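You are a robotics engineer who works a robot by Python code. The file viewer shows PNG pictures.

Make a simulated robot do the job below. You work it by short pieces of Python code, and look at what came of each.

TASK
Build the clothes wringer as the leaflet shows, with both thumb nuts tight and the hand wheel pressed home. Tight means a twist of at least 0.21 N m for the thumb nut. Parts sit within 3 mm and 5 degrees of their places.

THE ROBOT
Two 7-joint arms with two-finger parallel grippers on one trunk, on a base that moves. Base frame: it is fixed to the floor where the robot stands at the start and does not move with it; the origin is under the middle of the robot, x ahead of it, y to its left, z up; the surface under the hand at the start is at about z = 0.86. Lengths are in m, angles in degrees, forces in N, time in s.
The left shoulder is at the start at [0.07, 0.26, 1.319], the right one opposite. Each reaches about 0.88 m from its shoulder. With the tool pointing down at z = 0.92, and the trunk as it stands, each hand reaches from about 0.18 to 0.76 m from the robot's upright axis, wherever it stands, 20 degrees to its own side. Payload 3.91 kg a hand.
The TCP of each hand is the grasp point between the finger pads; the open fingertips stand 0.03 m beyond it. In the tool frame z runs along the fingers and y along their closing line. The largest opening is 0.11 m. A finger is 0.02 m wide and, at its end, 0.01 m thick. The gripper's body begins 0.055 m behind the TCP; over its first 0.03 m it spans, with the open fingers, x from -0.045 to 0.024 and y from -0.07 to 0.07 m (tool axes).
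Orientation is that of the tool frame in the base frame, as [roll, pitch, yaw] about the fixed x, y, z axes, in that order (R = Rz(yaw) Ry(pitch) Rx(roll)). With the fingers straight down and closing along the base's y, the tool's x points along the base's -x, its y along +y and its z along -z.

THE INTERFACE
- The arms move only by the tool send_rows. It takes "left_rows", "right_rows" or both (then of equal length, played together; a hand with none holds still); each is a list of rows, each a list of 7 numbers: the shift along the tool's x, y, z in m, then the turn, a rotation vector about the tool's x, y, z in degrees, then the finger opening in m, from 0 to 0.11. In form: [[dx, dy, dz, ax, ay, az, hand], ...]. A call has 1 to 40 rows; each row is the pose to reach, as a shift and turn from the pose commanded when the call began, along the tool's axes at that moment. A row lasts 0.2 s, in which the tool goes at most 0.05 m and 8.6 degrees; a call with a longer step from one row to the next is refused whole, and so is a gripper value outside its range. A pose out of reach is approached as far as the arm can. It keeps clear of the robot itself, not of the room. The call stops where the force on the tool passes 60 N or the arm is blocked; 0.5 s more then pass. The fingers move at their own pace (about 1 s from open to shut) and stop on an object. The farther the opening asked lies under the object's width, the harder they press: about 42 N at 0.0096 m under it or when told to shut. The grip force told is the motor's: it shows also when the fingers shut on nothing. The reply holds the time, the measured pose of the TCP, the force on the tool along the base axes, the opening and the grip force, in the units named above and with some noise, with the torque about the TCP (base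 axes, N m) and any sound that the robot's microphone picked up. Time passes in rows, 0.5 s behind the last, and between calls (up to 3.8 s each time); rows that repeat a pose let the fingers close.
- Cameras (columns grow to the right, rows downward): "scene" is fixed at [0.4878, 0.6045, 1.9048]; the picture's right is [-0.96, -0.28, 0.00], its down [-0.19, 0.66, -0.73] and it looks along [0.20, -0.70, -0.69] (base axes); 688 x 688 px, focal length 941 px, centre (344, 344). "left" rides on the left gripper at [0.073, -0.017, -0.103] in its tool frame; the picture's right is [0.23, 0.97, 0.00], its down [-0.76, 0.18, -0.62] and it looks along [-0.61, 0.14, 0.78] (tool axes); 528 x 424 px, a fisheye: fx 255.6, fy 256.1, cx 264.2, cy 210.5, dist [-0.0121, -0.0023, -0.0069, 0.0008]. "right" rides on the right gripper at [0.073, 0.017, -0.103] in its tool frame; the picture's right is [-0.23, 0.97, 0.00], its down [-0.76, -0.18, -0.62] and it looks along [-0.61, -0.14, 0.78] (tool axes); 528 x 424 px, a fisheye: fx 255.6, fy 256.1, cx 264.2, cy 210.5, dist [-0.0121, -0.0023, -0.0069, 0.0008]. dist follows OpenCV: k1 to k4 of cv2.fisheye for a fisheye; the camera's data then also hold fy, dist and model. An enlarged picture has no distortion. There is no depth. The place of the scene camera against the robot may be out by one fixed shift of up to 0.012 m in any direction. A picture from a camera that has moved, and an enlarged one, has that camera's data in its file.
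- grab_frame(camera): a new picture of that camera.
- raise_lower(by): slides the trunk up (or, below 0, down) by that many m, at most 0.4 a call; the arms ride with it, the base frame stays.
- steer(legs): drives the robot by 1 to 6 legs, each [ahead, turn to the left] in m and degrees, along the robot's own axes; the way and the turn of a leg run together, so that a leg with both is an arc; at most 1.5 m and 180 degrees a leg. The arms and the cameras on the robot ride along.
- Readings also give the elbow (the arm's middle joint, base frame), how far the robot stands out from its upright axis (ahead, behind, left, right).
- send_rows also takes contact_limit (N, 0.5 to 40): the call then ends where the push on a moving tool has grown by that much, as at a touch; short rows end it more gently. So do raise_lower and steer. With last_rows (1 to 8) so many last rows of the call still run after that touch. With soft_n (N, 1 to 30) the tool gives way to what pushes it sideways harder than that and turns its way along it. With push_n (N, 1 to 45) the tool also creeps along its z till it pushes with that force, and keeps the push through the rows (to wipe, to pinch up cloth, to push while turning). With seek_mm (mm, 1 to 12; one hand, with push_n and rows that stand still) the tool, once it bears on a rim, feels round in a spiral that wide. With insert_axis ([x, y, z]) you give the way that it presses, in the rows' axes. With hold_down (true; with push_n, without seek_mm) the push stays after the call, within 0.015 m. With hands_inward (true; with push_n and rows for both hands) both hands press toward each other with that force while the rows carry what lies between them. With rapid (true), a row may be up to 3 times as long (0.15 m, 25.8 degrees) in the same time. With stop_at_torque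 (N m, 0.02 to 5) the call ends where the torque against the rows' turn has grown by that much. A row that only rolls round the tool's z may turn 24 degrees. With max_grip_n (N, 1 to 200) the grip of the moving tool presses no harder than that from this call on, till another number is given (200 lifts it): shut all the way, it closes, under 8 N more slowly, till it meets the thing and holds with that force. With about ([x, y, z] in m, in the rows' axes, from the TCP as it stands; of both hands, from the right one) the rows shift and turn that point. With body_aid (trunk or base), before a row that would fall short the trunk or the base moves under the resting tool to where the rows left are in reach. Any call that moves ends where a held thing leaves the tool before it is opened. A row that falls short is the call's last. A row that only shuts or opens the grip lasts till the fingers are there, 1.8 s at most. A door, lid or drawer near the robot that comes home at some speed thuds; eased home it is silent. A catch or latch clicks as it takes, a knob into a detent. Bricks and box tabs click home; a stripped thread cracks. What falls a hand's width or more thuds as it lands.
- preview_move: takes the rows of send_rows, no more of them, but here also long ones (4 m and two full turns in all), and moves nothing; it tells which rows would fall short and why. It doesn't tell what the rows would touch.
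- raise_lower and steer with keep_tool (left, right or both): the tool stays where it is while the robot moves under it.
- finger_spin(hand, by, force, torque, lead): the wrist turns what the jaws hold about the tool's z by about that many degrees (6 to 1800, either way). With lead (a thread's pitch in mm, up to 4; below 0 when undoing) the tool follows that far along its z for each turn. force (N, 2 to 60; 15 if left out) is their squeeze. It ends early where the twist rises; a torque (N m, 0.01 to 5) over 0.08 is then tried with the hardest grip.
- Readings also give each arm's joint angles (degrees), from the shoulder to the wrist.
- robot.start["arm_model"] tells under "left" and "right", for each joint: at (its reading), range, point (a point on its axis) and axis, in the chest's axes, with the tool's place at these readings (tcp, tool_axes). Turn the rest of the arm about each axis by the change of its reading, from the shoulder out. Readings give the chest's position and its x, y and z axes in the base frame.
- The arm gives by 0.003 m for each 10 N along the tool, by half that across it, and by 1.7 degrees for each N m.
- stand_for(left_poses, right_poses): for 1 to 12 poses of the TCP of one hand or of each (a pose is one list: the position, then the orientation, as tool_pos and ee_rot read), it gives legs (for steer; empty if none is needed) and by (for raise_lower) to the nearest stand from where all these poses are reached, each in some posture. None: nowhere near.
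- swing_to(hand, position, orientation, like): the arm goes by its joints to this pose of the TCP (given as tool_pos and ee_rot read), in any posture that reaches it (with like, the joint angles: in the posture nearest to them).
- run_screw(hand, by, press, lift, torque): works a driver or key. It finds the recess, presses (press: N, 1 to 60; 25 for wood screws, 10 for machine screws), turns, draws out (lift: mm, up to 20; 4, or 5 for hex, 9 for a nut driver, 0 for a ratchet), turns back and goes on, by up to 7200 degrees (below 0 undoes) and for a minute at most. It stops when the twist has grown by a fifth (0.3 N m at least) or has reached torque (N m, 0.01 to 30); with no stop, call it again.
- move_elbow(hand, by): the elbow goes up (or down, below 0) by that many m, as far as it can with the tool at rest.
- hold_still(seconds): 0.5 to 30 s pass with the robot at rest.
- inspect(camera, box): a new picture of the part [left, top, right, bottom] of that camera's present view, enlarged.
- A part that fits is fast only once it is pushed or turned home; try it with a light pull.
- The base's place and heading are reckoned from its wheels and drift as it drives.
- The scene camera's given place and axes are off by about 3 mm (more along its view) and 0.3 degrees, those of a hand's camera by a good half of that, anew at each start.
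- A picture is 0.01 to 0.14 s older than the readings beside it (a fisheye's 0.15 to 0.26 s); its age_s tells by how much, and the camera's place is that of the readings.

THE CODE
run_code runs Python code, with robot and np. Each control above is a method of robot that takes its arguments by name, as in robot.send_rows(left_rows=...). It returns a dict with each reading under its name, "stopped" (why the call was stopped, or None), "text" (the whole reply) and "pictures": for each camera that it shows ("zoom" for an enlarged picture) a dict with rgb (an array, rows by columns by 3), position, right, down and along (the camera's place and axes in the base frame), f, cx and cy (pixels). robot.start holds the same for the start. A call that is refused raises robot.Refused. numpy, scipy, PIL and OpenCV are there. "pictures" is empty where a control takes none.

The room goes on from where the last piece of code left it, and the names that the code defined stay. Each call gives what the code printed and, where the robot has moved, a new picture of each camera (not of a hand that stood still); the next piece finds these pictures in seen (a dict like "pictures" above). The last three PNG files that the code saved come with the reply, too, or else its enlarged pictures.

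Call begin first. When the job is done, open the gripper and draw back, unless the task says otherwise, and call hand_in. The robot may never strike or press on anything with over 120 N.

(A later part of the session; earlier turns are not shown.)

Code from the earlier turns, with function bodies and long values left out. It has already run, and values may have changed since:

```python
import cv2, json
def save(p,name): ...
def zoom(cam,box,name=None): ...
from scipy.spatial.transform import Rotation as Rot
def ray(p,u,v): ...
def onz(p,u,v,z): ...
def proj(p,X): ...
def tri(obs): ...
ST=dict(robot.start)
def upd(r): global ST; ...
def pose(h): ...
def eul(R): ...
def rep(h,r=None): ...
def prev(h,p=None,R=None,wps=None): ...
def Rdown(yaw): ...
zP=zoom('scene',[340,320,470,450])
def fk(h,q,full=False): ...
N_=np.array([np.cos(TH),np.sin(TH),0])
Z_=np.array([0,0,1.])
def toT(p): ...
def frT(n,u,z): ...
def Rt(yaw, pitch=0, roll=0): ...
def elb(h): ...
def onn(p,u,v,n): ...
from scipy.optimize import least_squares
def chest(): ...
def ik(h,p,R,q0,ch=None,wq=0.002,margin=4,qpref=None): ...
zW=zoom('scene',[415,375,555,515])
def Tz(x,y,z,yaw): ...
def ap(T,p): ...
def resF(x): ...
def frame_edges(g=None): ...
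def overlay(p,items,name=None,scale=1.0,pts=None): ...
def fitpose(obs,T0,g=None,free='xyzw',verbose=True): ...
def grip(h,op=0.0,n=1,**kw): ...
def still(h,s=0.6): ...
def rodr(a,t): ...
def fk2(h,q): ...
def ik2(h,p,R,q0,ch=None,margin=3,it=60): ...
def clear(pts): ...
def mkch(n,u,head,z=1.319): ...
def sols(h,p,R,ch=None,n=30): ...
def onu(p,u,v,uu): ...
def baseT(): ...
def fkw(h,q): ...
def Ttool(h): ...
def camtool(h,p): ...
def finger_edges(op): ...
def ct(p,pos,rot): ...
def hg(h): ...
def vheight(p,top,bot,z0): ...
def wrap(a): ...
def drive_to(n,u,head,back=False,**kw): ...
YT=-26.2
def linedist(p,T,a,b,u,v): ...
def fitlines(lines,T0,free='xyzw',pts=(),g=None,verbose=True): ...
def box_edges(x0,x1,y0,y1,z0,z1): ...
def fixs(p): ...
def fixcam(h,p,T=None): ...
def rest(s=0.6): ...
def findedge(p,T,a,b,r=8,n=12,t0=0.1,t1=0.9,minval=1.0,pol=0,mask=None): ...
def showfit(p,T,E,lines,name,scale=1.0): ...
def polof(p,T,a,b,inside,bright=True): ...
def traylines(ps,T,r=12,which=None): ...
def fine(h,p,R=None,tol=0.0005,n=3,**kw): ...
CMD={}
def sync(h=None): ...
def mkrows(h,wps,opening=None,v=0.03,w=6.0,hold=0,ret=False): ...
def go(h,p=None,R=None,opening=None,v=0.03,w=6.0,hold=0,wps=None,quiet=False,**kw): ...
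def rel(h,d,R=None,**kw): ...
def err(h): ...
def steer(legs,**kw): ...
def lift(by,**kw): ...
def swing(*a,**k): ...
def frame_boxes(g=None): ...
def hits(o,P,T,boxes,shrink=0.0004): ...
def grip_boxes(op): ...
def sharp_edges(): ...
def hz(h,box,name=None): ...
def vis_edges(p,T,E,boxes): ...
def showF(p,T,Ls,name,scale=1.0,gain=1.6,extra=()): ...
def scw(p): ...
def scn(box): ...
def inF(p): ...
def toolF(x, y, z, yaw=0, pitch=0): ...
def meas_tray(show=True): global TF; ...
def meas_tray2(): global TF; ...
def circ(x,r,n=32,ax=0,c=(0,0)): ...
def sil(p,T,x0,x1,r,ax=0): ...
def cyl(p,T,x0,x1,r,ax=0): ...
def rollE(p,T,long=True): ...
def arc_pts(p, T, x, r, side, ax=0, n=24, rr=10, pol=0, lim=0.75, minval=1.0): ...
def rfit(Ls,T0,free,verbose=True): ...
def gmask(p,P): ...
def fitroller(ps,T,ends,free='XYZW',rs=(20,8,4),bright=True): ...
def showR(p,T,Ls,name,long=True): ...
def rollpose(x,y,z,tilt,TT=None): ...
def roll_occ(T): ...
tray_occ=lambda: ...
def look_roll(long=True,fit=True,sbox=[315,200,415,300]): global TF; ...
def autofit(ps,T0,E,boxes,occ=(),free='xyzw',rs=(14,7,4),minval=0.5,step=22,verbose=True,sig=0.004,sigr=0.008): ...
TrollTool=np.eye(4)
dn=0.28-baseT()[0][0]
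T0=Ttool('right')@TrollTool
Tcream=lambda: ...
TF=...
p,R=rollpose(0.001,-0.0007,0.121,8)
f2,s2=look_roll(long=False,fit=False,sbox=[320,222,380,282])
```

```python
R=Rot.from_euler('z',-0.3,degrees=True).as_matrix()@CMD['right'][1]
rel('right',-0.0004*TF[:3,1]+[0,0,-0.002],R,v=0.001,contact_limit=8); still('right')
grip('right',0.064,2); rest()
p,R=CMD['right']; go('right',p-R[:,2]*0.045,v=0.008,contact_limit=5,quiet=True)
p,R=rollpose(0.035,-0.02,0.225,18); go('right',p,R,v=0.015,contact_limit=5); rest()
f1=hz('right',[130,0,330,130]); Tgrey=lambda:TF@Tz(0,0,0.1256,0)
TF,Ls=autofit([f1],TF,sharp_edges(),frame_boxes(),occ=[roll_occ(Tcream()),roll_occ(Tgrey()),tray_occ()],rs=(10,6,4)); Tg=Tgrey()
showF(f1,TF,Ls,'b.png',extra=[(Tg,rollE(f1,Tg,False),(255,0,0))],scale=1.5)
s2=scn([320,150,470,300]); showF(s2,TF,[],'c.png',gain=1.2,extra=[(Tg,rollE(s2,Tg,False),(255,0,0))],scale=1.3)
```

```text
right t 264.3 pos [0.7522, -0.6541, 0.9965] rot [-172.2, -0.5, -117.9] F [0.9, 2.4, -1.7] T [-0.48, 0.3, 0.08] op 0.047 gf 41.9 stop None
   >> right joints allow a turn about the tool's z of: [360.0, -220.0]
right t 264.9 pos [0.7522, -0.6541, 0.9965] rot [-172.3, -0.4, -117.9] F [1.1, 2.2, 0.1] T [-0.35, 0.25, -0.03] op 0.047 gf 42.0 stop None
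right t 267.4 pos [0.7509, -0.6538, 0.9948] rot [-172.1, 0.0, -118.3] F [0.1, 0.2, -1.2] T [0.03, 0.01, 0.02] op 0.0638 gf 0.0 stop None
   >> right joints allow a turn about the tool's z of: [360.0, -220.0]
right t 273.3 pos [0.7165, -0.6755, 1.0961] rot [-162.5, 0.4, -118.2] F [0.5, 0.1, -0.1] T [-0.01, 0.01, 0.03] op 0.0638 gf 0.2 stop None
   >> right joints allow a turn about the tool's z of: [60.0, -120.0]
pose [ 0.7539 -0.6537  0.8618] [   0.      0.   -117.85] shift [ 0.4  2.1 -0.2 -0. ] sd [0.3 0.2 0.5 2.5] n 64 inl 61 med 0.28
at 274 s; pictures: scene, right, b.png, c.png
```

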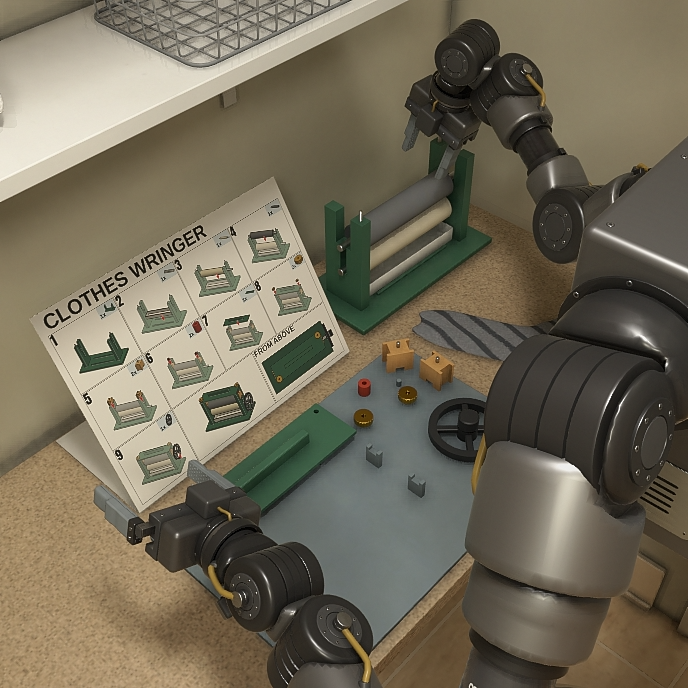

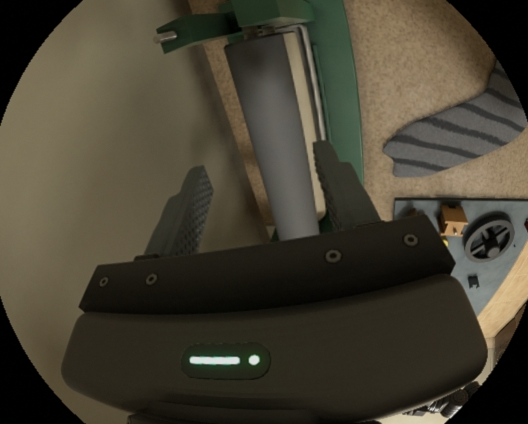

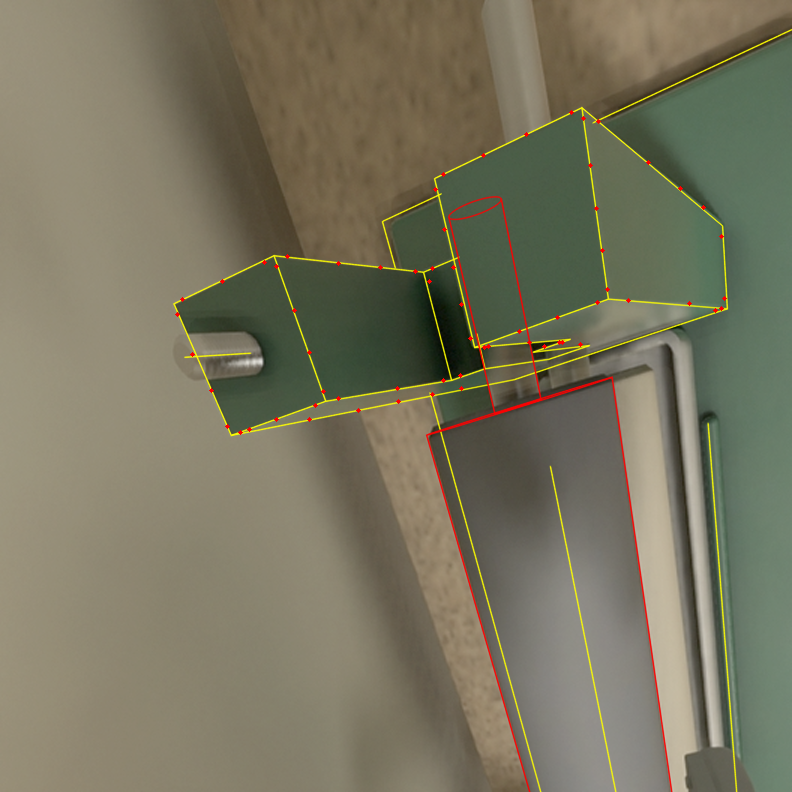

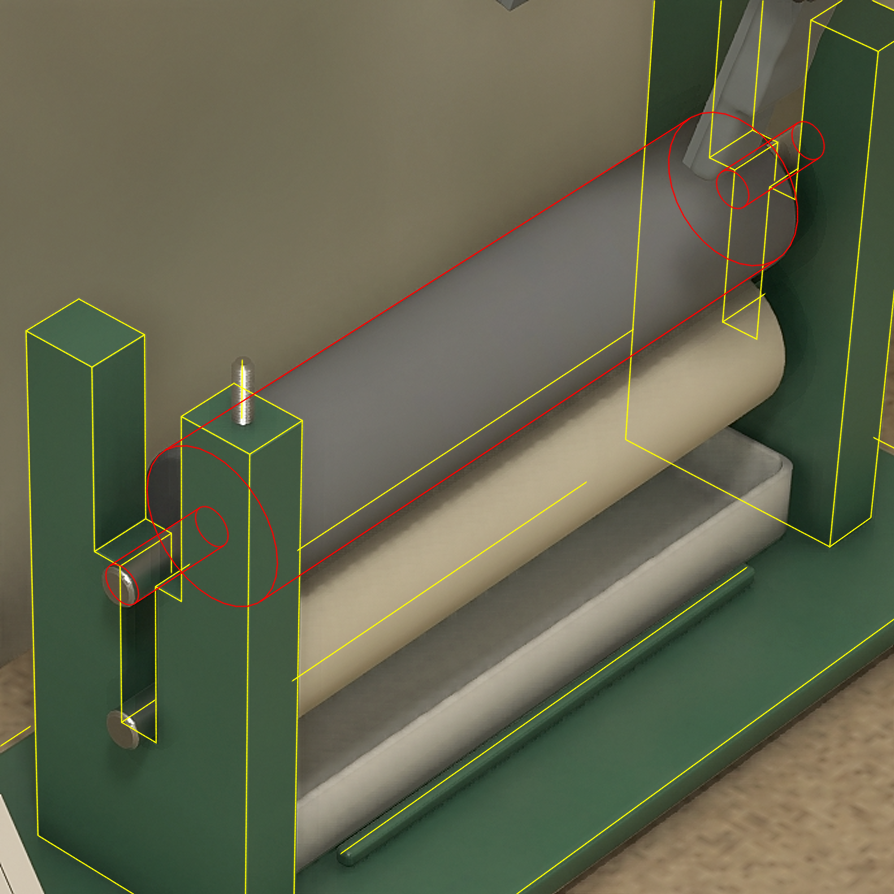

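```python
zPw=scw(zP); ZM=TF[2,3]+0.005
BK=dict(hx=.016,fx=.011,hy=.022,wy=.015,h=.036,ny=.007,nh=.006,ph=.045)
o1=[('-hx,hy,h',249,192),('-hx,-hy,h',391,166),('-hx,hy,0',248,281),('-hx,-hy,0',388,260),('-hx,ny,0',294,274),('-hx,ny,nh',294,257),('-hx,-ny,nh',342,249),('-hx,-ny,0',342,266),('hx,hy,h',224,121),('hx,-hy,h',366,98),('fx,hy,h',227,130),('fx,-hy,h',368,107),('-fx,hy,h',247,182),('-fx,-hy,h',389,157),('fx,wy,h',247,127),('fx,-wy,h',348,110),('-fx,-wy,h',369,161),('0,0,ph',309,119),('0,0,h',309,144),('hx,hy,0',224,216)]
o2=[('-hx,hy,h',426,209),('-hx,-hy,h',532,283),('-hx,hy,0',420,304),('-hx,-hy,0',527,376),('-hx,ny,0',455,327),('-hx,ny,nh',455,311),('-hx,-ny,nh',491,335),('-hx,-ny,0',491,351),('-fx,hy,h',436,204),('-fx,-hy,h',543,277),('fx,hy,h',488,168),('hx,hy,h',499,162),('hx,-hy,h',604,233),('fx,-hy,h',594,240),('hx,-hy,0',594,331),('0,0,ph',517,198),('0,0,h',516,223)]
ks=list(BK)
def rb(x):
    g=dict(zip(ks,x[6:]));r=[]
    for o,T in((o1,Tz(x[0],x[1],ZM,x[2])),(o2,Tz(x[3],x[4],ZM,x[5]))): r+=[proj(zPw,ap(T,eval(e,{},g)))-[u,v] for e,u,v in o]
    return np.concatenate(r)
a=onz(zPw,309,144,ZM+.036);b=onz(zPw,516,223,ZM+.036)
s=least_squares(rb,[a[0],a[1],-60,b[0],b[1],-120]+[BK[k] for k in ks],x_scale=[.01,.01,1]*2+[.01]*len(ks))
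BK={k:float(v) for k,v in zip(ks,s.x[6:])};print({k:round(v,4) for k,v in BK.items()},s.x[:6],s.fun.std(),np.abs(s.fun).max())
TB1=Tz(s.x[0],s.x[1],ZM,s.x[2]);TB2=Tz(s.x[3],s.x[4],ZM,s.x[5]);print(toT(TB1[:3,3]),toT(TB2[:3,3]))
def blockE(g=None):
    g=g or BK; hx,fx,hy,wy,h=[g[k] for k in('hx','fx','hy','wy','h')]
    pr=[(hx,hy),(hx,-hy),(fx,-hy),(fx,-wy),(-fx,-wy),(-fx,-hy),(-hx,-hy),(-hx,hy),(-fx,hy),(-fx,wy),(fx,wy),(fx,hy)];E=[]
    for i,a in enumerate(pr):
        b=pr[(i+1)%12];E+=[(a+(h,),b+(h,)),(a+(0,),a+(h,))]
        if abs(a[0])==hx and abs(b[0])==hx:
            s=np.sign(a[1]);ny,nh=g['ny'],g['nh'];x=a[0]
            E+=[((x,hy,0),(x,ny,0)),((x,-hy,0),(x,-ny,0)),((x,ny,0),(x,ny,nh)),((x,-ny,0),(x,-ny,nh)),((x,ny,nh),(x,-ny,nh))]
        else: E.append((a+(0,),b+(0,)))
    return E
def blockB():
    g=BK; return [((g['fx'],-g['hy'],0),(g['hx'],g['hy'],g['h'])),((-g['hx'],-g['hy'],0),(-g['fx'],g['hy'],g['h'])),((-g['hx'],-g['wy'],0),(g['hx'],g['wy'],g['h']))]
# round parts
def fitcyl_top(p,cen,left,right,bot,z0,name):
    # cen: top centre, left/right: top rim ends, bot: lowest outline point
    def f(x):
        X,Y,r,h=x; c=np.array([X,Y,z0+h]); rt=np.array(p['right']); fw=np.cross(Z_,rt)
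        return np.r_[proj(p,c)-cen,proj(p,c-rt*r)[0]-left,proj(p,c+rt*r)[0]-right,proj(p,c-fw*r-[0,0,h])[1]-bot]
    c=onz(p,*cen,z0+.02); s=least_squares(f,[c[0],c[1],.01,.02]); print(name,s.x,toT([s.x[0],s.x[1],0])); return s.x
SP1=fitcyl_top(zPw,(129,334),96,162,405,ZM,'spring1'); NU1=fitcyl_top(zPw,(125,507),73,176,570,ZM,'nut1'); NU2=fitcyl_top(zPw,(359,385),308,409,446,ZM,'nut2')
zWw=scw(zW); SP2=fitcyl_top(zWw,(592,350),559,625,420,ZM,'spring2')
WB=fitcyl_top(zWw,(265,206),212,318,329,ZM,'boss')
overlay(zPw,[(T,vis_edges(zPw,T,blockE(),blockB()),(0,255,255)) for T in(TB1,TB2)],'a.png',scale=1.4);
```

```text
{'hx': 0.0146, 'fx': 0.011, 'hy': 0.021, 'wy': 0.0153, 'h': 0.0379, 'ny': 0.0071, 'nh': 0.0071, 'ph': 0.0476} [   0.6985   -0.4115  -61.3356    0.634    -0.3954 -121.6234] 1.170508042709617 2.693056224422037
[ 0.8084 -0.0609  0.8668] [ 0.7435 -0.0749  0.8668]
spring1 [ 0.7335 -0.3406  0.0094  0.0194] [0.8085 0.0182 0.    ]
nut1 [ 0.7199 -0.2842  0.0143  0.0101] [0.7714 0.0628 0.    ]
nut2 [ 0.6677 -0.3472  0.0143  0.01  ] [ 0.7524 -0.0167  0.    ]
spring2 [ 0.4697 -0.2838  0.0094  0.0198] [ 0.5468 -0.0473  0.    ]
boss [ 0.5684 -0.2986  0.0154  0.0365] [ 0.6419 -0.0169  0.    ]
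at 274 s; pictures: a.png
```

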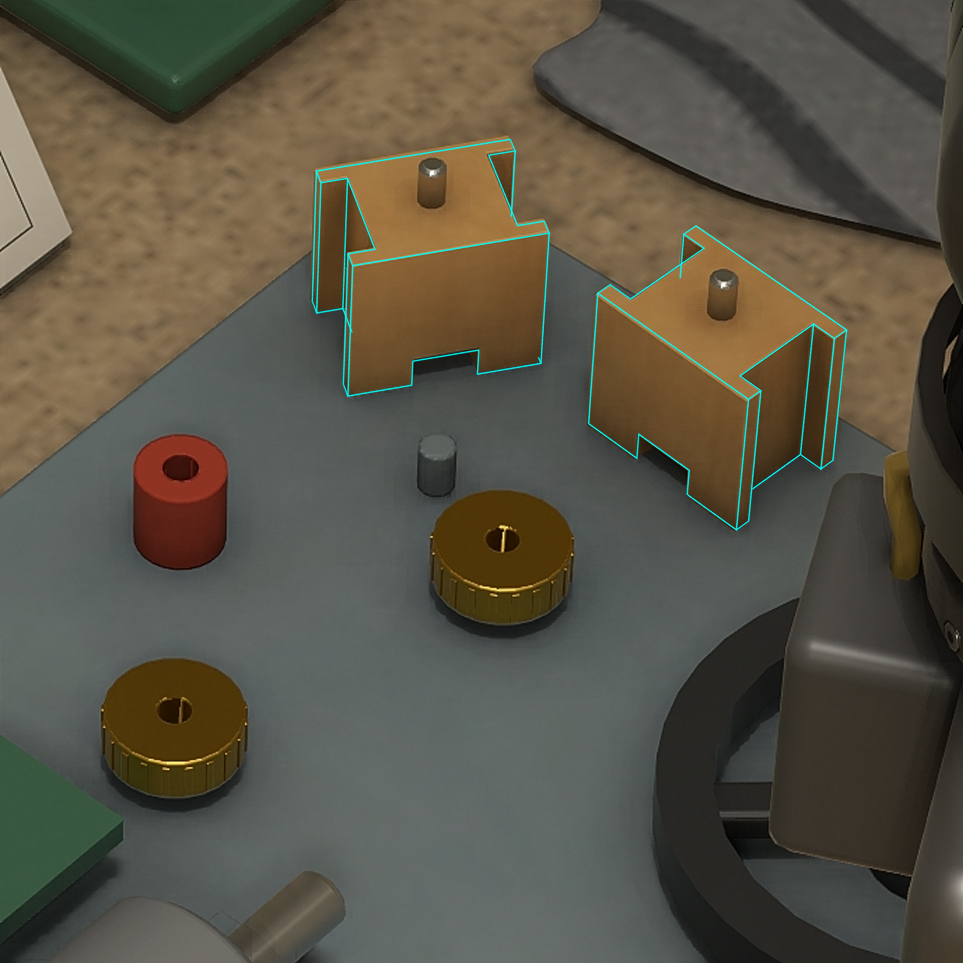

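```python
steer([[-0.15,0]])
yb=eul(TB2[:3,:3])[2]+90
ph=TB2[:3,3]+[0,0,0.038+0.075]-0.01*N_
p1=CMD['right'][0].copy(); p1[2]=1.03
r=prev('right',wps=[(p1,None),(ph,Rt(yb,15))])
if 'every row' in r['text']:
    go('right',wps=[(p1,None),(ph,Rt(yb,15))],opening=0.05,v=0.02,w=6); rest(); elb('right')
    f1=hz('right',[195,60,335,200]); overlay(f1,[(T,vis_edges(f1,T,blockE(),blockB()),(0,255,255)) for T in(TB1,TB2)],'a.png',scale=1.4)
```

```text
(array([0.1242, 0.0654]), -25.2) None [0.702, 0.284, 0.561, 0.475]
every row is in reach
right t 280.8 pos [0.6261, -0.39, 0.9789] rot [-179.8, 15.1, 148.4] F [0.0, 0.7, -0.5] T [0.02, -0.03, -0.02] op 0.0499 gf 0.1 stop None
   >> right joints allow a turn about the tool's z of: [220.0, -260.0]
right elbowT [ 0.4016 -0.1687  1.0926] q [27.0, -1.3, -22.2, 82.4, 18.0, -95.1, 10.4]
at 281 s; pictures: scene, right, left, a.png
```

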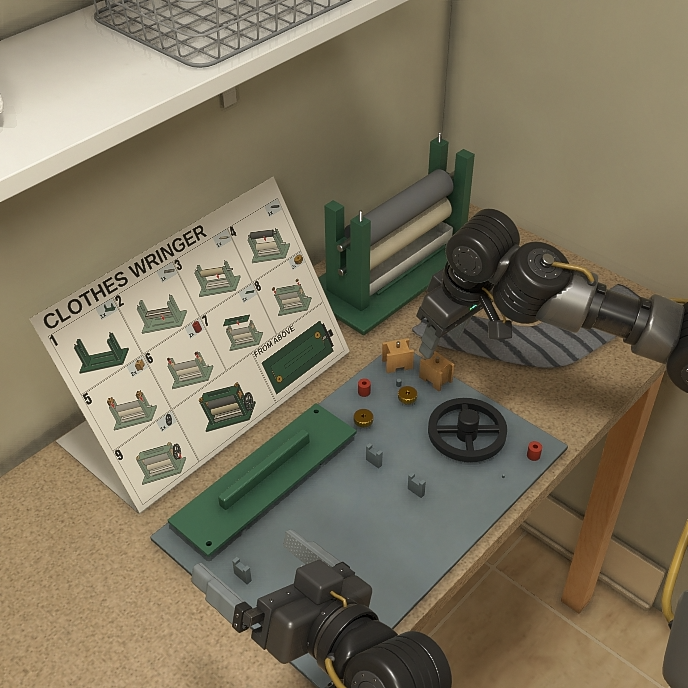

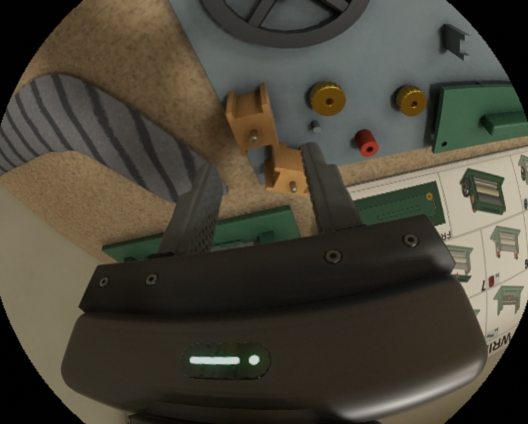

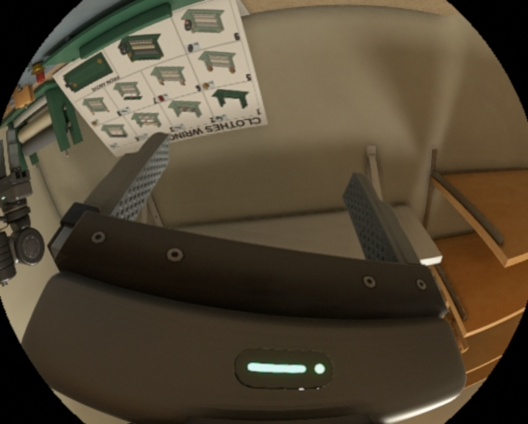

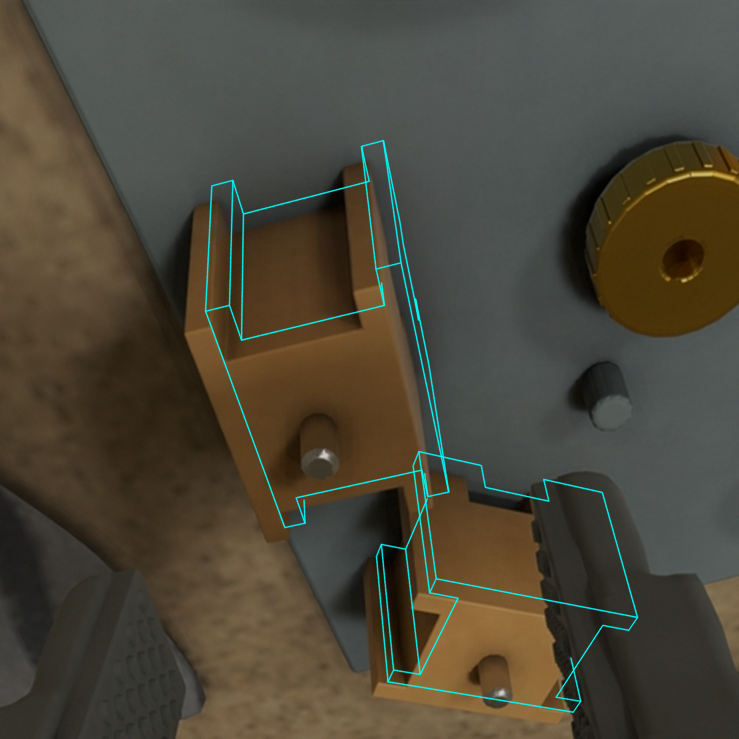

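```python
ob=[(f1,e,u/1.4,v/1.4) for e,u,v in[('hx,-hy,h',186,334),('fx,-hy,h',209,328),('-fx,-hy,h',355,291),('-hx,-hy,h',380,286),('hx,-hy,0',195,208),('-hx,-hy,0',362,164),('hx,hy,h',268,544),('fx,-wy,h',227,361),('-fx,-wy,h',364,328)]]
T=fitpose(ob,TB2,BK); T,Ls=autofit([f1],T,blockE(),blockB(),rs=(4,3),step=12,sigr=0.03)
def showB(p,T,Ls,name,scale=1.4,extra=()):
    im=overlay(p,[(T,vis_edges(p,T,blockE(),blockB()),(0,255,255))]+list(extra),scale=scale)
    for pp,_,uv in Ls:
        if pp is p:
            for u,v in uv: cv2.circle(im,(int(round(u*scale)),int(round(v*scale))),2,(255,0,0),-1)
    save(im,name)
showB(f1,T,Ls,'a.png'); dB=T[:3,3]-TB2[:3,3]; TB2h=T; print(dB)
TILT=15
def blockgrasp(T,depth=0.0095):
    R=Rt(eul(T[:3,:3])[2]+90,TILT); tip=ap(T,[0,0.001,BK['h']-depth]); return tip-R[:,2]*0.03,R
p,R=blockgrasp(T)
go('right',p+[0,0,0.025],R,opening=0.042,v=0.01); rest(); err('right')
f2=hz('right',[195,90,335,230]); T,Ls=autofit([f2],T,blockE(),blockB(),rs=(10,5,3),step=12,sigr=0.03); showB(f2,T,Ls,'b.png'); TB2h=T
```

```text
pose [ 0.6344 -0.4     0.867 ] [   0.      0.   -121.51] T [ 0.7458 -0.0788  0.867 ] res [ 0.9 -0.1  1.2  0.  -0.4  1.  -0.7  0.3  0.3 -0.4  1.6 -0.8  0.6 -0.4 -2.8  0.5 -0.5 -0.2]
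pose [ 0.6344 -0.3995  0.867 ] [   0.     0.  -121.1] shift [0.  0.5 0.1 7. ] sd [0.2 0.2 0.4 2.5] n 100 inl 86 med 0.51
[ 0.0004 -0.004   0.0002]
right t 282.6 pos [0.6311, -0.3952, 0.9497] rot [-179.8, 15.1, 148.9] F [0.4, 0.7, 0.2] T [-0.02, -0.01, -0.01] op 0.042 gf 0.1 stop None
   >> right joints allow a turn about the tool's z of: [110.0, -340.0]
   meas-cmd mm [ 1.9  0.7 -0.1] deg [-0.3   0.06 -0.08]
pose [ 0.634  -0.399   0.8707] [   0.      0.   -121.47] shift [-0.4  0.5  3.7 -6.5] sd [0.1 0.1 0.2 1.8] n 112 inl 98 med 0.27
at 283 s; pictures: scene, right, a.png, b.png
```

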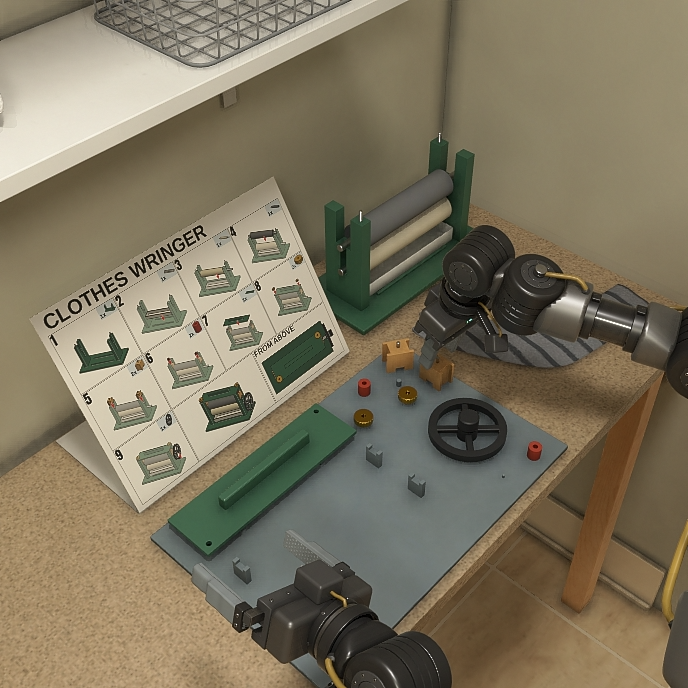

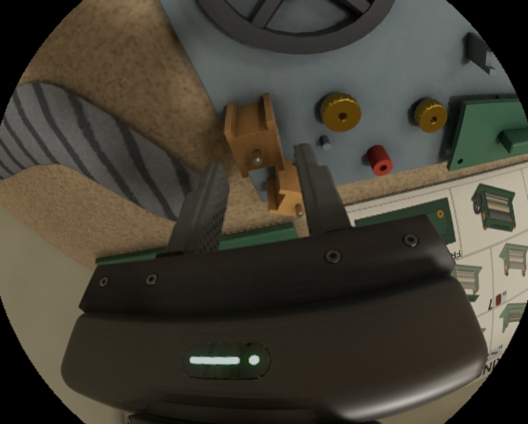

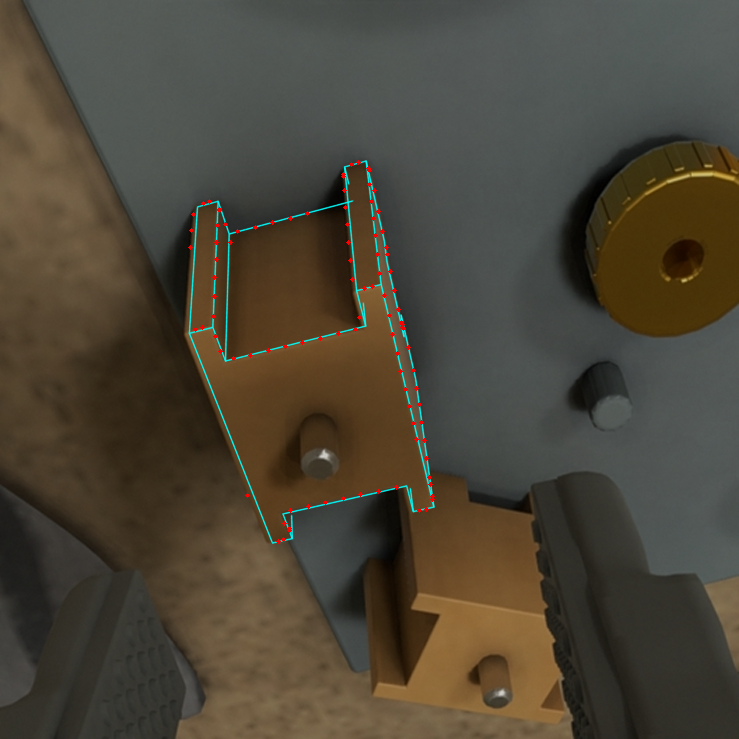

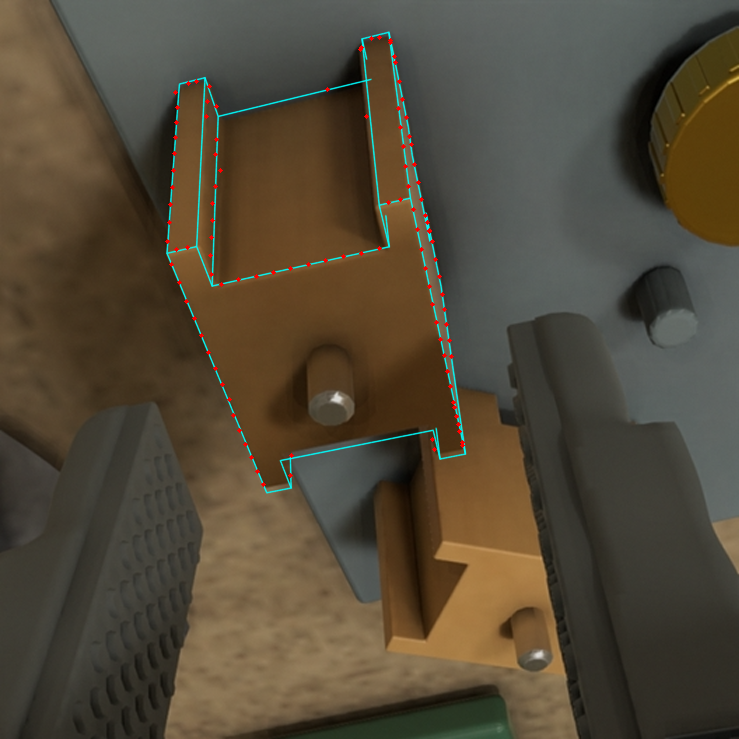

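```python
T=TB2h.copy();T[2,3]=0.868
p,R=blockgrasp(T,0.009)
go('right',p-[0.0008,0.0003,0],R,v=0.004,contact_limit=4); rest(); err('right')
grip('right',0.0,3,max_grip_n=30); rest(); rep('right')
TblkTool=np.linalg.inv(Ttool('right'))@T; print(TblkTool)
rel('right',[0,0,0.05],v=0.01); rest(); rep('right')
f3=hz('right',[205,95,325,215]); T0=Ttool('right')@TblkTool; showB(f3,T0,[],'a.png')
s3=scn([395,295,475,375]); showB(s3,T0,[],'b.png',1)
```

```text
right t 284.8 pos [0.6283, -0.3958, 0.9244] rot [-179.7, 14.9, 148.4] F [0.8, -0.1, 0.5] T [0.03, 0.01, 0.0] op 0.042 gf 0.0 stop None
   >> right joints allow a turn about the tool's z of: [80.0, -340.0]
   meas-cmd mm [ 0.9 -0.1 -1.5] deg [-0.3   0.07 -0.11]
right t 286.8 pos [0.6286, -0.3956, 0.9243] rot [-179.7, 15.0, 148.5] F [-0.6, 0.1, 0.4] T [0.0, 0.0, -0.01] op 0.0292 gf 27.8 stop None
   >> right joints allow a turn about the tool's z of: [80.0, -340.0]
right t 287.4 pos [0.6286, -0.3956, 0.9243] rot [-179.7, 15.0, 148.5] F [-0.1, -0.4, -0.4] T [0.03, 0.02, 0.01] op 0.0292 gf 27.8 stop None
[[-0.0005 -0.9659 -0.2588  0.0084]
 [-1.      0.0018 -0.0051  0.0002]
 [ 0.0054  0.2588 -0.9659  0.056 ]
 [ 0.      0.      0.      1.    ]]
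right t 288.8 pos [0.6282, -0.3951, 0.9758] rot [-179.7, 15.0, 148.5] F [0.7, 0.8, 0.5] T [0.01, 0.04, -0.01] op 0.0292 gf 27.6 stop None
   >> right joints allow a turn about the tool's z of: [220.0, -270.0]
right t 289.4 pos [0.6281, -0.395, 0.9758] rot [-179.7, 15.0, 148.5] F [1.2, 0.0, -0.3] T [0.0, 0.01, 0.03] op 0.0292 gf 27.7 stop None
at 289 s; pictures: scene, right, a.png, b.png
```

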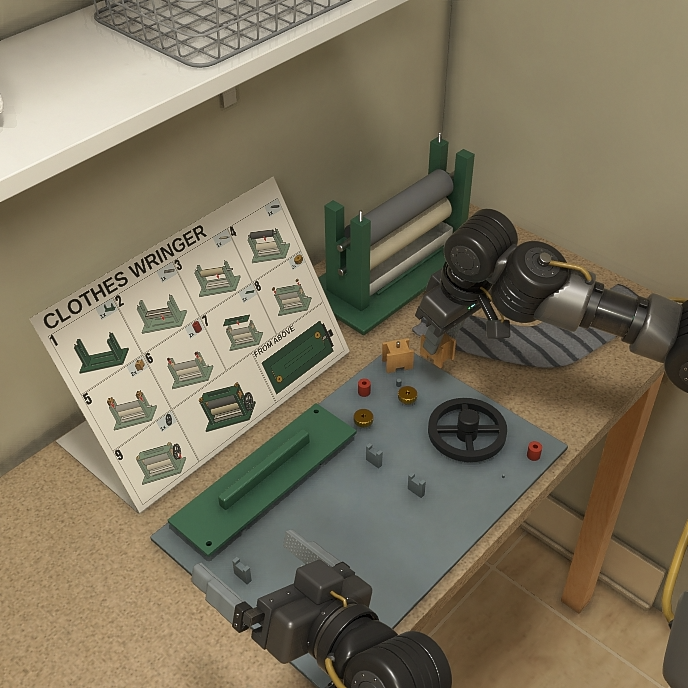

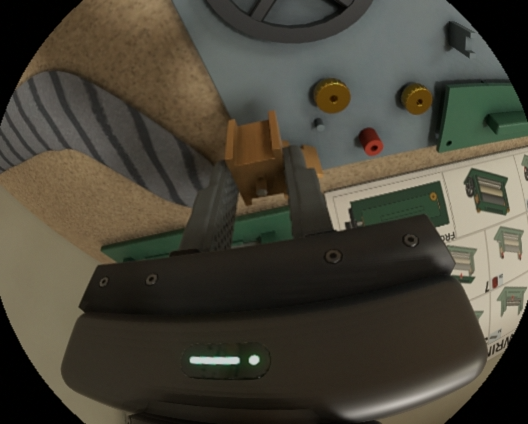

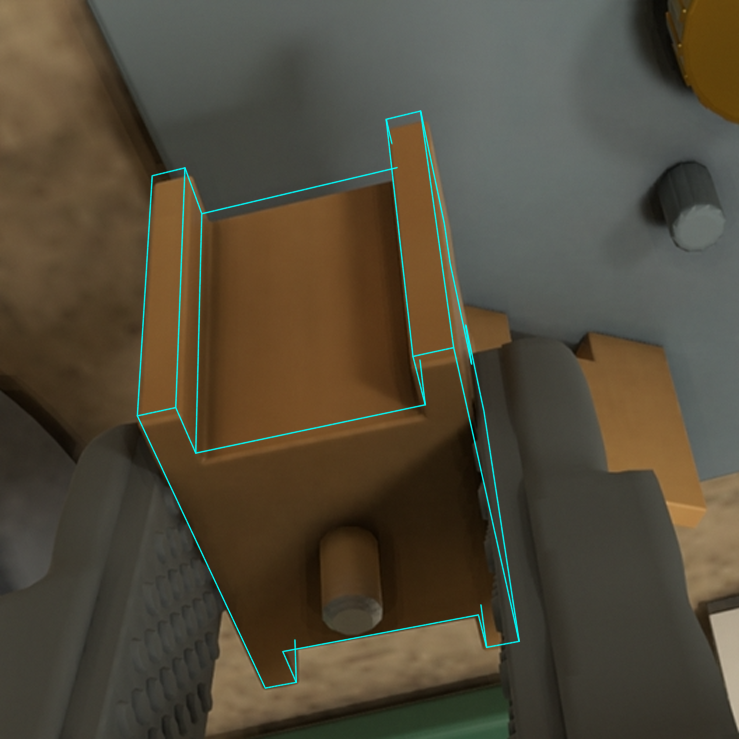

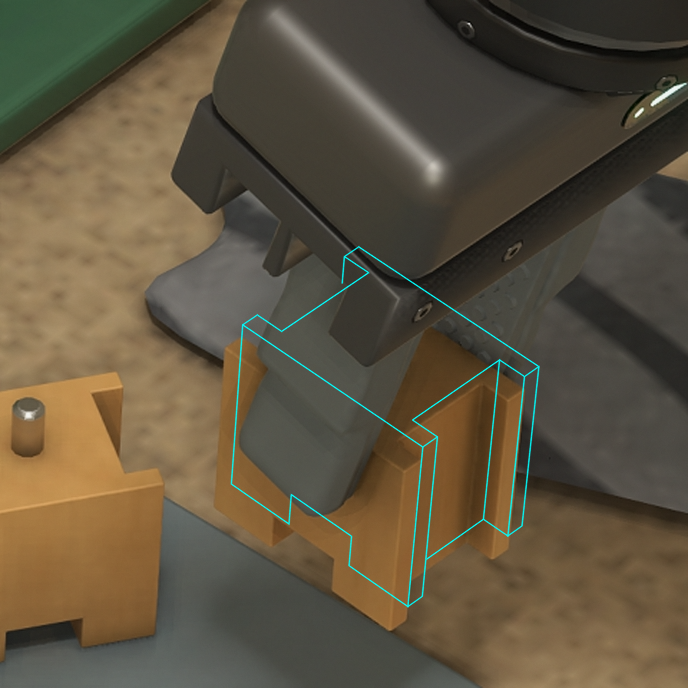

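```python
BK.update(hx=0.015,fx=0.011,hy=0.021,wy=0.0153,h=0.038)
def autofit_nog(ps,*a,**k):
    qs=[{kk:v for kk,v in p.items() if kk!='T'} for p in ps]
    T,Ls=autofit(qs,*a,**k); m={id(q):p for q,p in zip(qs,ps)}
    return T,[(m[id(q)],e,uv) for q,e,uv in Ls]
def fing_occ(p):
    op=p['op']; return (p['T'],[((-.011,op/2+.001,-.06),(.011,op/2+.02,.030)),((-.011,-op/2-.02,-.06),(.011,-op/2-.001,.030)),((-.045,-.072,-.10),(.026,.072,-.044))])
T,Ls=autofit_nog([f3],T0,blockE(),blockB(),occ=[fing_occ(f3)],free='xyzrpw',rs=(12,6,3),step=12,sigr=0.02); showB(f3,T,Ls,'a.png')
TblkTool=np.linalg.inv(f3['T'])@T; print(TblkTool)
def partpose(TT,x,y,z,yaw=0):
    M=TF@Tz(x,y,z,yaw)@np.linalg.inv(TT); return M[:3,3],M[:3,:3]
for nb,ub,hd in[(0.27,0.06,YT),(0.25,0.06,YT),(0.30,0.06,YT)]:
  for x in(0.13,-0.13):
    for z in(0.21,0.125):
      p,R=partpose(TblkTool,x,0,z); q,e,pts=ik2('right',p,R,[40,3,0,55,0,-90,0],mkch(nb,ub,hd,1.418));print(nb,x,z,q.round(0),round(e,4),clear(pts))
```

```text
pose [ 0.6356 -0.3996  0.9174] [  -1.21    1.   -121.68] shift [ 2.1 -1.3 -2.1 25.9  8.9 -3.5] sd [0.1 0.1 0.2 2.  2.  2.1] n 122 inl 96 med 0.6
[[ 0.0076 -0.9602 -0.2791  0.0066]
 [-0.9997 -0.0014 -0.0225  0.0003]
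 [ 0.0212  0.2792 -0.96    0.0587]
 [ 0.      0.      0.      1.    ]]
0.27 0.13 0.21 [  47.   11.   17.   72.   -6. -104.  -13.] 0.0 [0.0966 0.1312 0.1858 0.2579]
0.27 0.13 0.125 [ 42.  10.  17.  64.  -7. -92. -12.] 0.0001 [0.0966 0.1313 0.2291 0.234 ]
0.27 -0.13 0.21 [  46.   -3.  -11.   76.    4. -106.    9.] 0.0 [0.2602 0.1237 0.0326 0.2469]
0.27 -0.13 0.125 [ 41.  -3. -11.  69.   4. -94.   8.] 0.0 [0.2602 0.1238 0.1176 0.2223]
0.25 0.13 0.21 [  50.   11.   15.   65.   -6. -100.  -12.] 0.0 [0.0966 0.1312 0.1848 0.2746]
0.25 0.13 0.125 [ 46.  11.  16.  57.  -7. -88. -11.] 0.0001 [0.0966 0.1313 0.2271 0.2525]
0.25 -0.13 0.21 [  49.   -4.  -10.   70.    4. -103.    8.] 0.0 [0.2602 0.1237 0.0326 0.2628]
0.25 -0.13 0.125 [ 44.  -4. -11.  62.   4. -91.   8.] 0.0 [0.2602 0.1238 0.1176 0.2394]
0.3 0.13 0.21 [  43.   10.   19.   80.   -6. -108.  -15.] 0.0 [0.0966 0.1312 0.187  0.2364]
0.3 0.13 0.125 [ 38.   9.  20.  74.  -7. -96. -14.] 0.0001 [0.0966 0.1313 0.2299 0.2111]
0.3 -0.13 0.21 [  42.   -2.  -12.   84.    4. -110.   10.] 0.0 [0.2602 0.1237 0.0326 0.2264]
0.3 -0.13 0.125 [ 36.  -2. -12.  78.   4. -98.   9.] 0.0001 [0.2602 0.1238 0.1176 0.2008]
at 289 s; pictures: a.png
```

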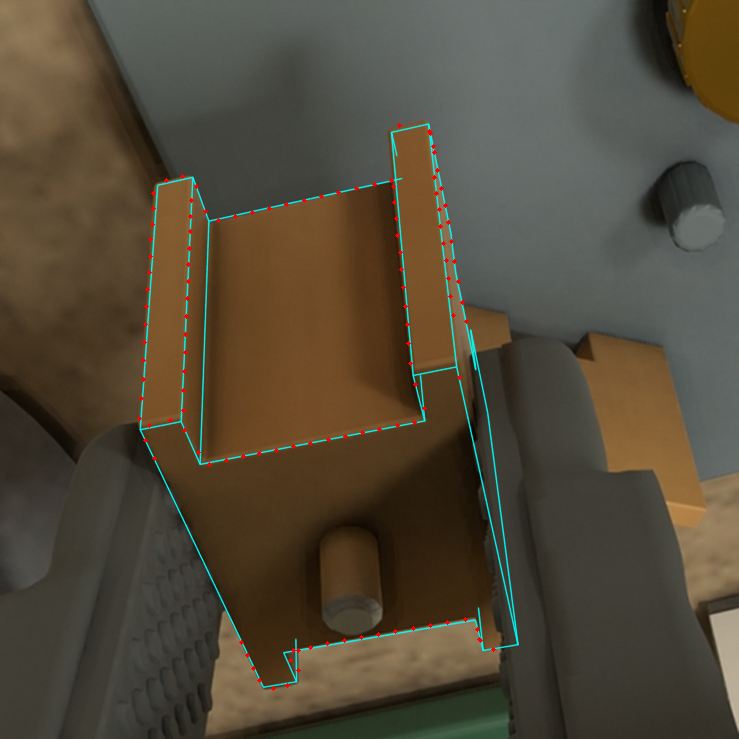

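```python
def blk_in_tool(f,t0,tilt):
    c,s=np.cos(np.radians(tilt)),np.sin(np.radians(tilt))
    M=np.eye(4);M[:3,:3]=[[0,-c,-s],[-1,0,0],[0,s,-c]];M[:3,3]=t0
    T,Ls=autofit_nog([f],f['T']@M,blockE(),blockB(),occ=[fing_occ(f)],free='xyz',rs=(10,5,3),step=12); showB(f,T,Ls,'a.png')
    M=np.linalg.inv(f['T'])@T; print(M[:3,3]); return M
TblkTool=blk_in_tool(f3,[0.007,0.0003,0.058],15.0)
dn=0.24-baseT()[0][0]
p,R=partpose(TblkTool,0.13,-0.02-dn,0.225)
p1=CMD['right'][0]+[0,0,0.03]
r=prev('right',wps=[(p1,None),(p,R)])
```

```text
pose [ 0.6346 -0.3989  0.9198] [   0.     -0.29 -121.58] shift [-0.5  0.4  1.8] sd [0.1 0.1 0.2] n 101 inl 76 med 0.75
[0.0071 0.0003 0.0561]
right hand would fall short: row 5, 6 (row 5: the arm would meet the robot's body; short by 0.067 m and 0.0 degrees; another posture of the arm reaches the last pose; with body_aid the robot looks for a place from which the rows are in reach)
at 289 s; pictures: scene, a.png
```

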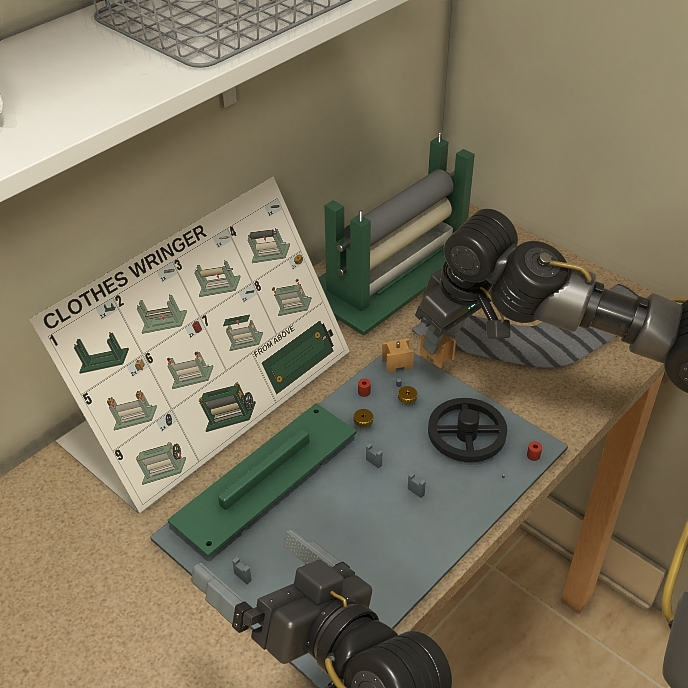

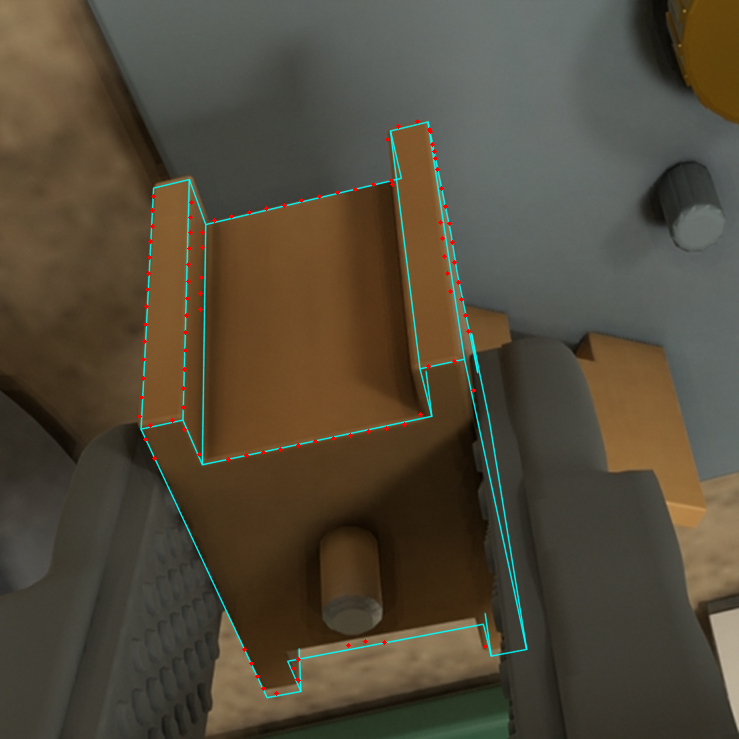

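```python
TblkTool[:3,3]=[0.0070,0.0003,0.057]
for nb,z in[(0.235,0.205),(0.22,0.205),(0.22,0.215)]:
    dn=nb-baseT()[0][0]
    p,R=partpose(TblkTool,0.13,-0.01-dn,z); p1=p.copy();p1[2]=1.03
    q,e,pts=ik2('right',p,R,ST['right_joint angles']);print(nb,z,q.round(0),e)
    r=prev('right',wps=[(p1,R),(p,R)])
```

```text
0.235 0.205 [  51.   13.   15.   63.    5. -100.  -22.] 2.2545686201629463e-06
every row is in reach
0.22 0.205 [ 53.  13.  14.  57.   5. -97. -21.] 4.809755812939485e-06
every row is in reach
0.22 0.215 [ 54.  13.  14.  58.   5. -98. -21.] 4.42282930225858e-06
every row is in reach
at 289 s; pictures: scene
```

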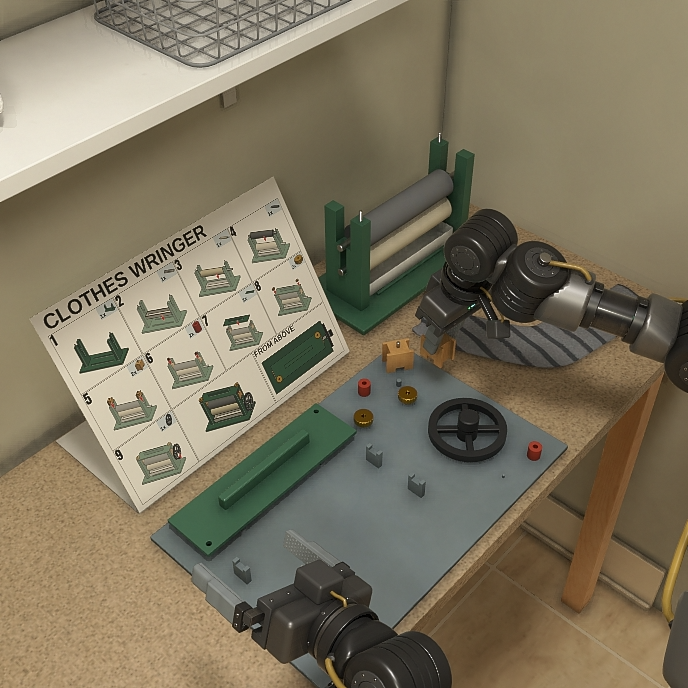

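```python
dn=0.225-baseT()[0][0]
p,R=partpose(TblkTool,0.13,-0.012-dn,0.212); p1=p.copy();p1[2]=1.03
go('right',wps=[(CMD['right'][0]+[0,0,0.02],None),(p1,R),(p,R)],v=0.02); elb('right')
steer([[dn,0]],contact_limit=5); rep('right')
def cur_occ(): return [roll_occ(Tcream()),roll_occ(Tgrey()),tray_occ()]
Tb=Ttool('right')@TblkTool; print(inF(Tb[:3,3]))
f1=hz('right',[170,20,350,200]); showF(f1,TF,[],'a.png',scale=1.4,extra=[(Tb,vis_edges(f1,Tb,blockE(),blockB()),(0,255,255))])
s2=scn([405,85,505,185]); showF(s2,TF,[],'c.png',gain=1.2,extra=[(Tb,vis_edges(s2,Tb,blockE(),blockB()),(0,255,255))])
```

```text
right t 294.6 pos [0.5849, -0.7105, 1.1308] rot [-179.9, 15.1, 152.1] F [0.1, -0.6, -0.5] T [0.03, 0.01, 0.03] op 0.0292 gf 27.4 stop None
   >> right joints allow a turn about the tool's z of: [340.0, -240.0]
right elbowT [ 0.5149 -0.2739  1.2152] q [51.9, 12.9, 14.9, 61.7, 1.8, -100.2, -18.5]
(array([0.2255, 0.0715]), -25.0) None [0.73, 0.284, 0.561, 0.517]
right t 297.8 pos [0.6702, -0.7522, 1.1301] rot [-180.0, 15.0, 151.9] F [0.1, 0.0, 0.4] T [-0.03, -0.01, -0.01] op 0.0292 gf 27.5 stop None
[ 0.1259 -0.02    0.2114]
at 298 s; pictures: scene, right, left, a.png, c.png
```

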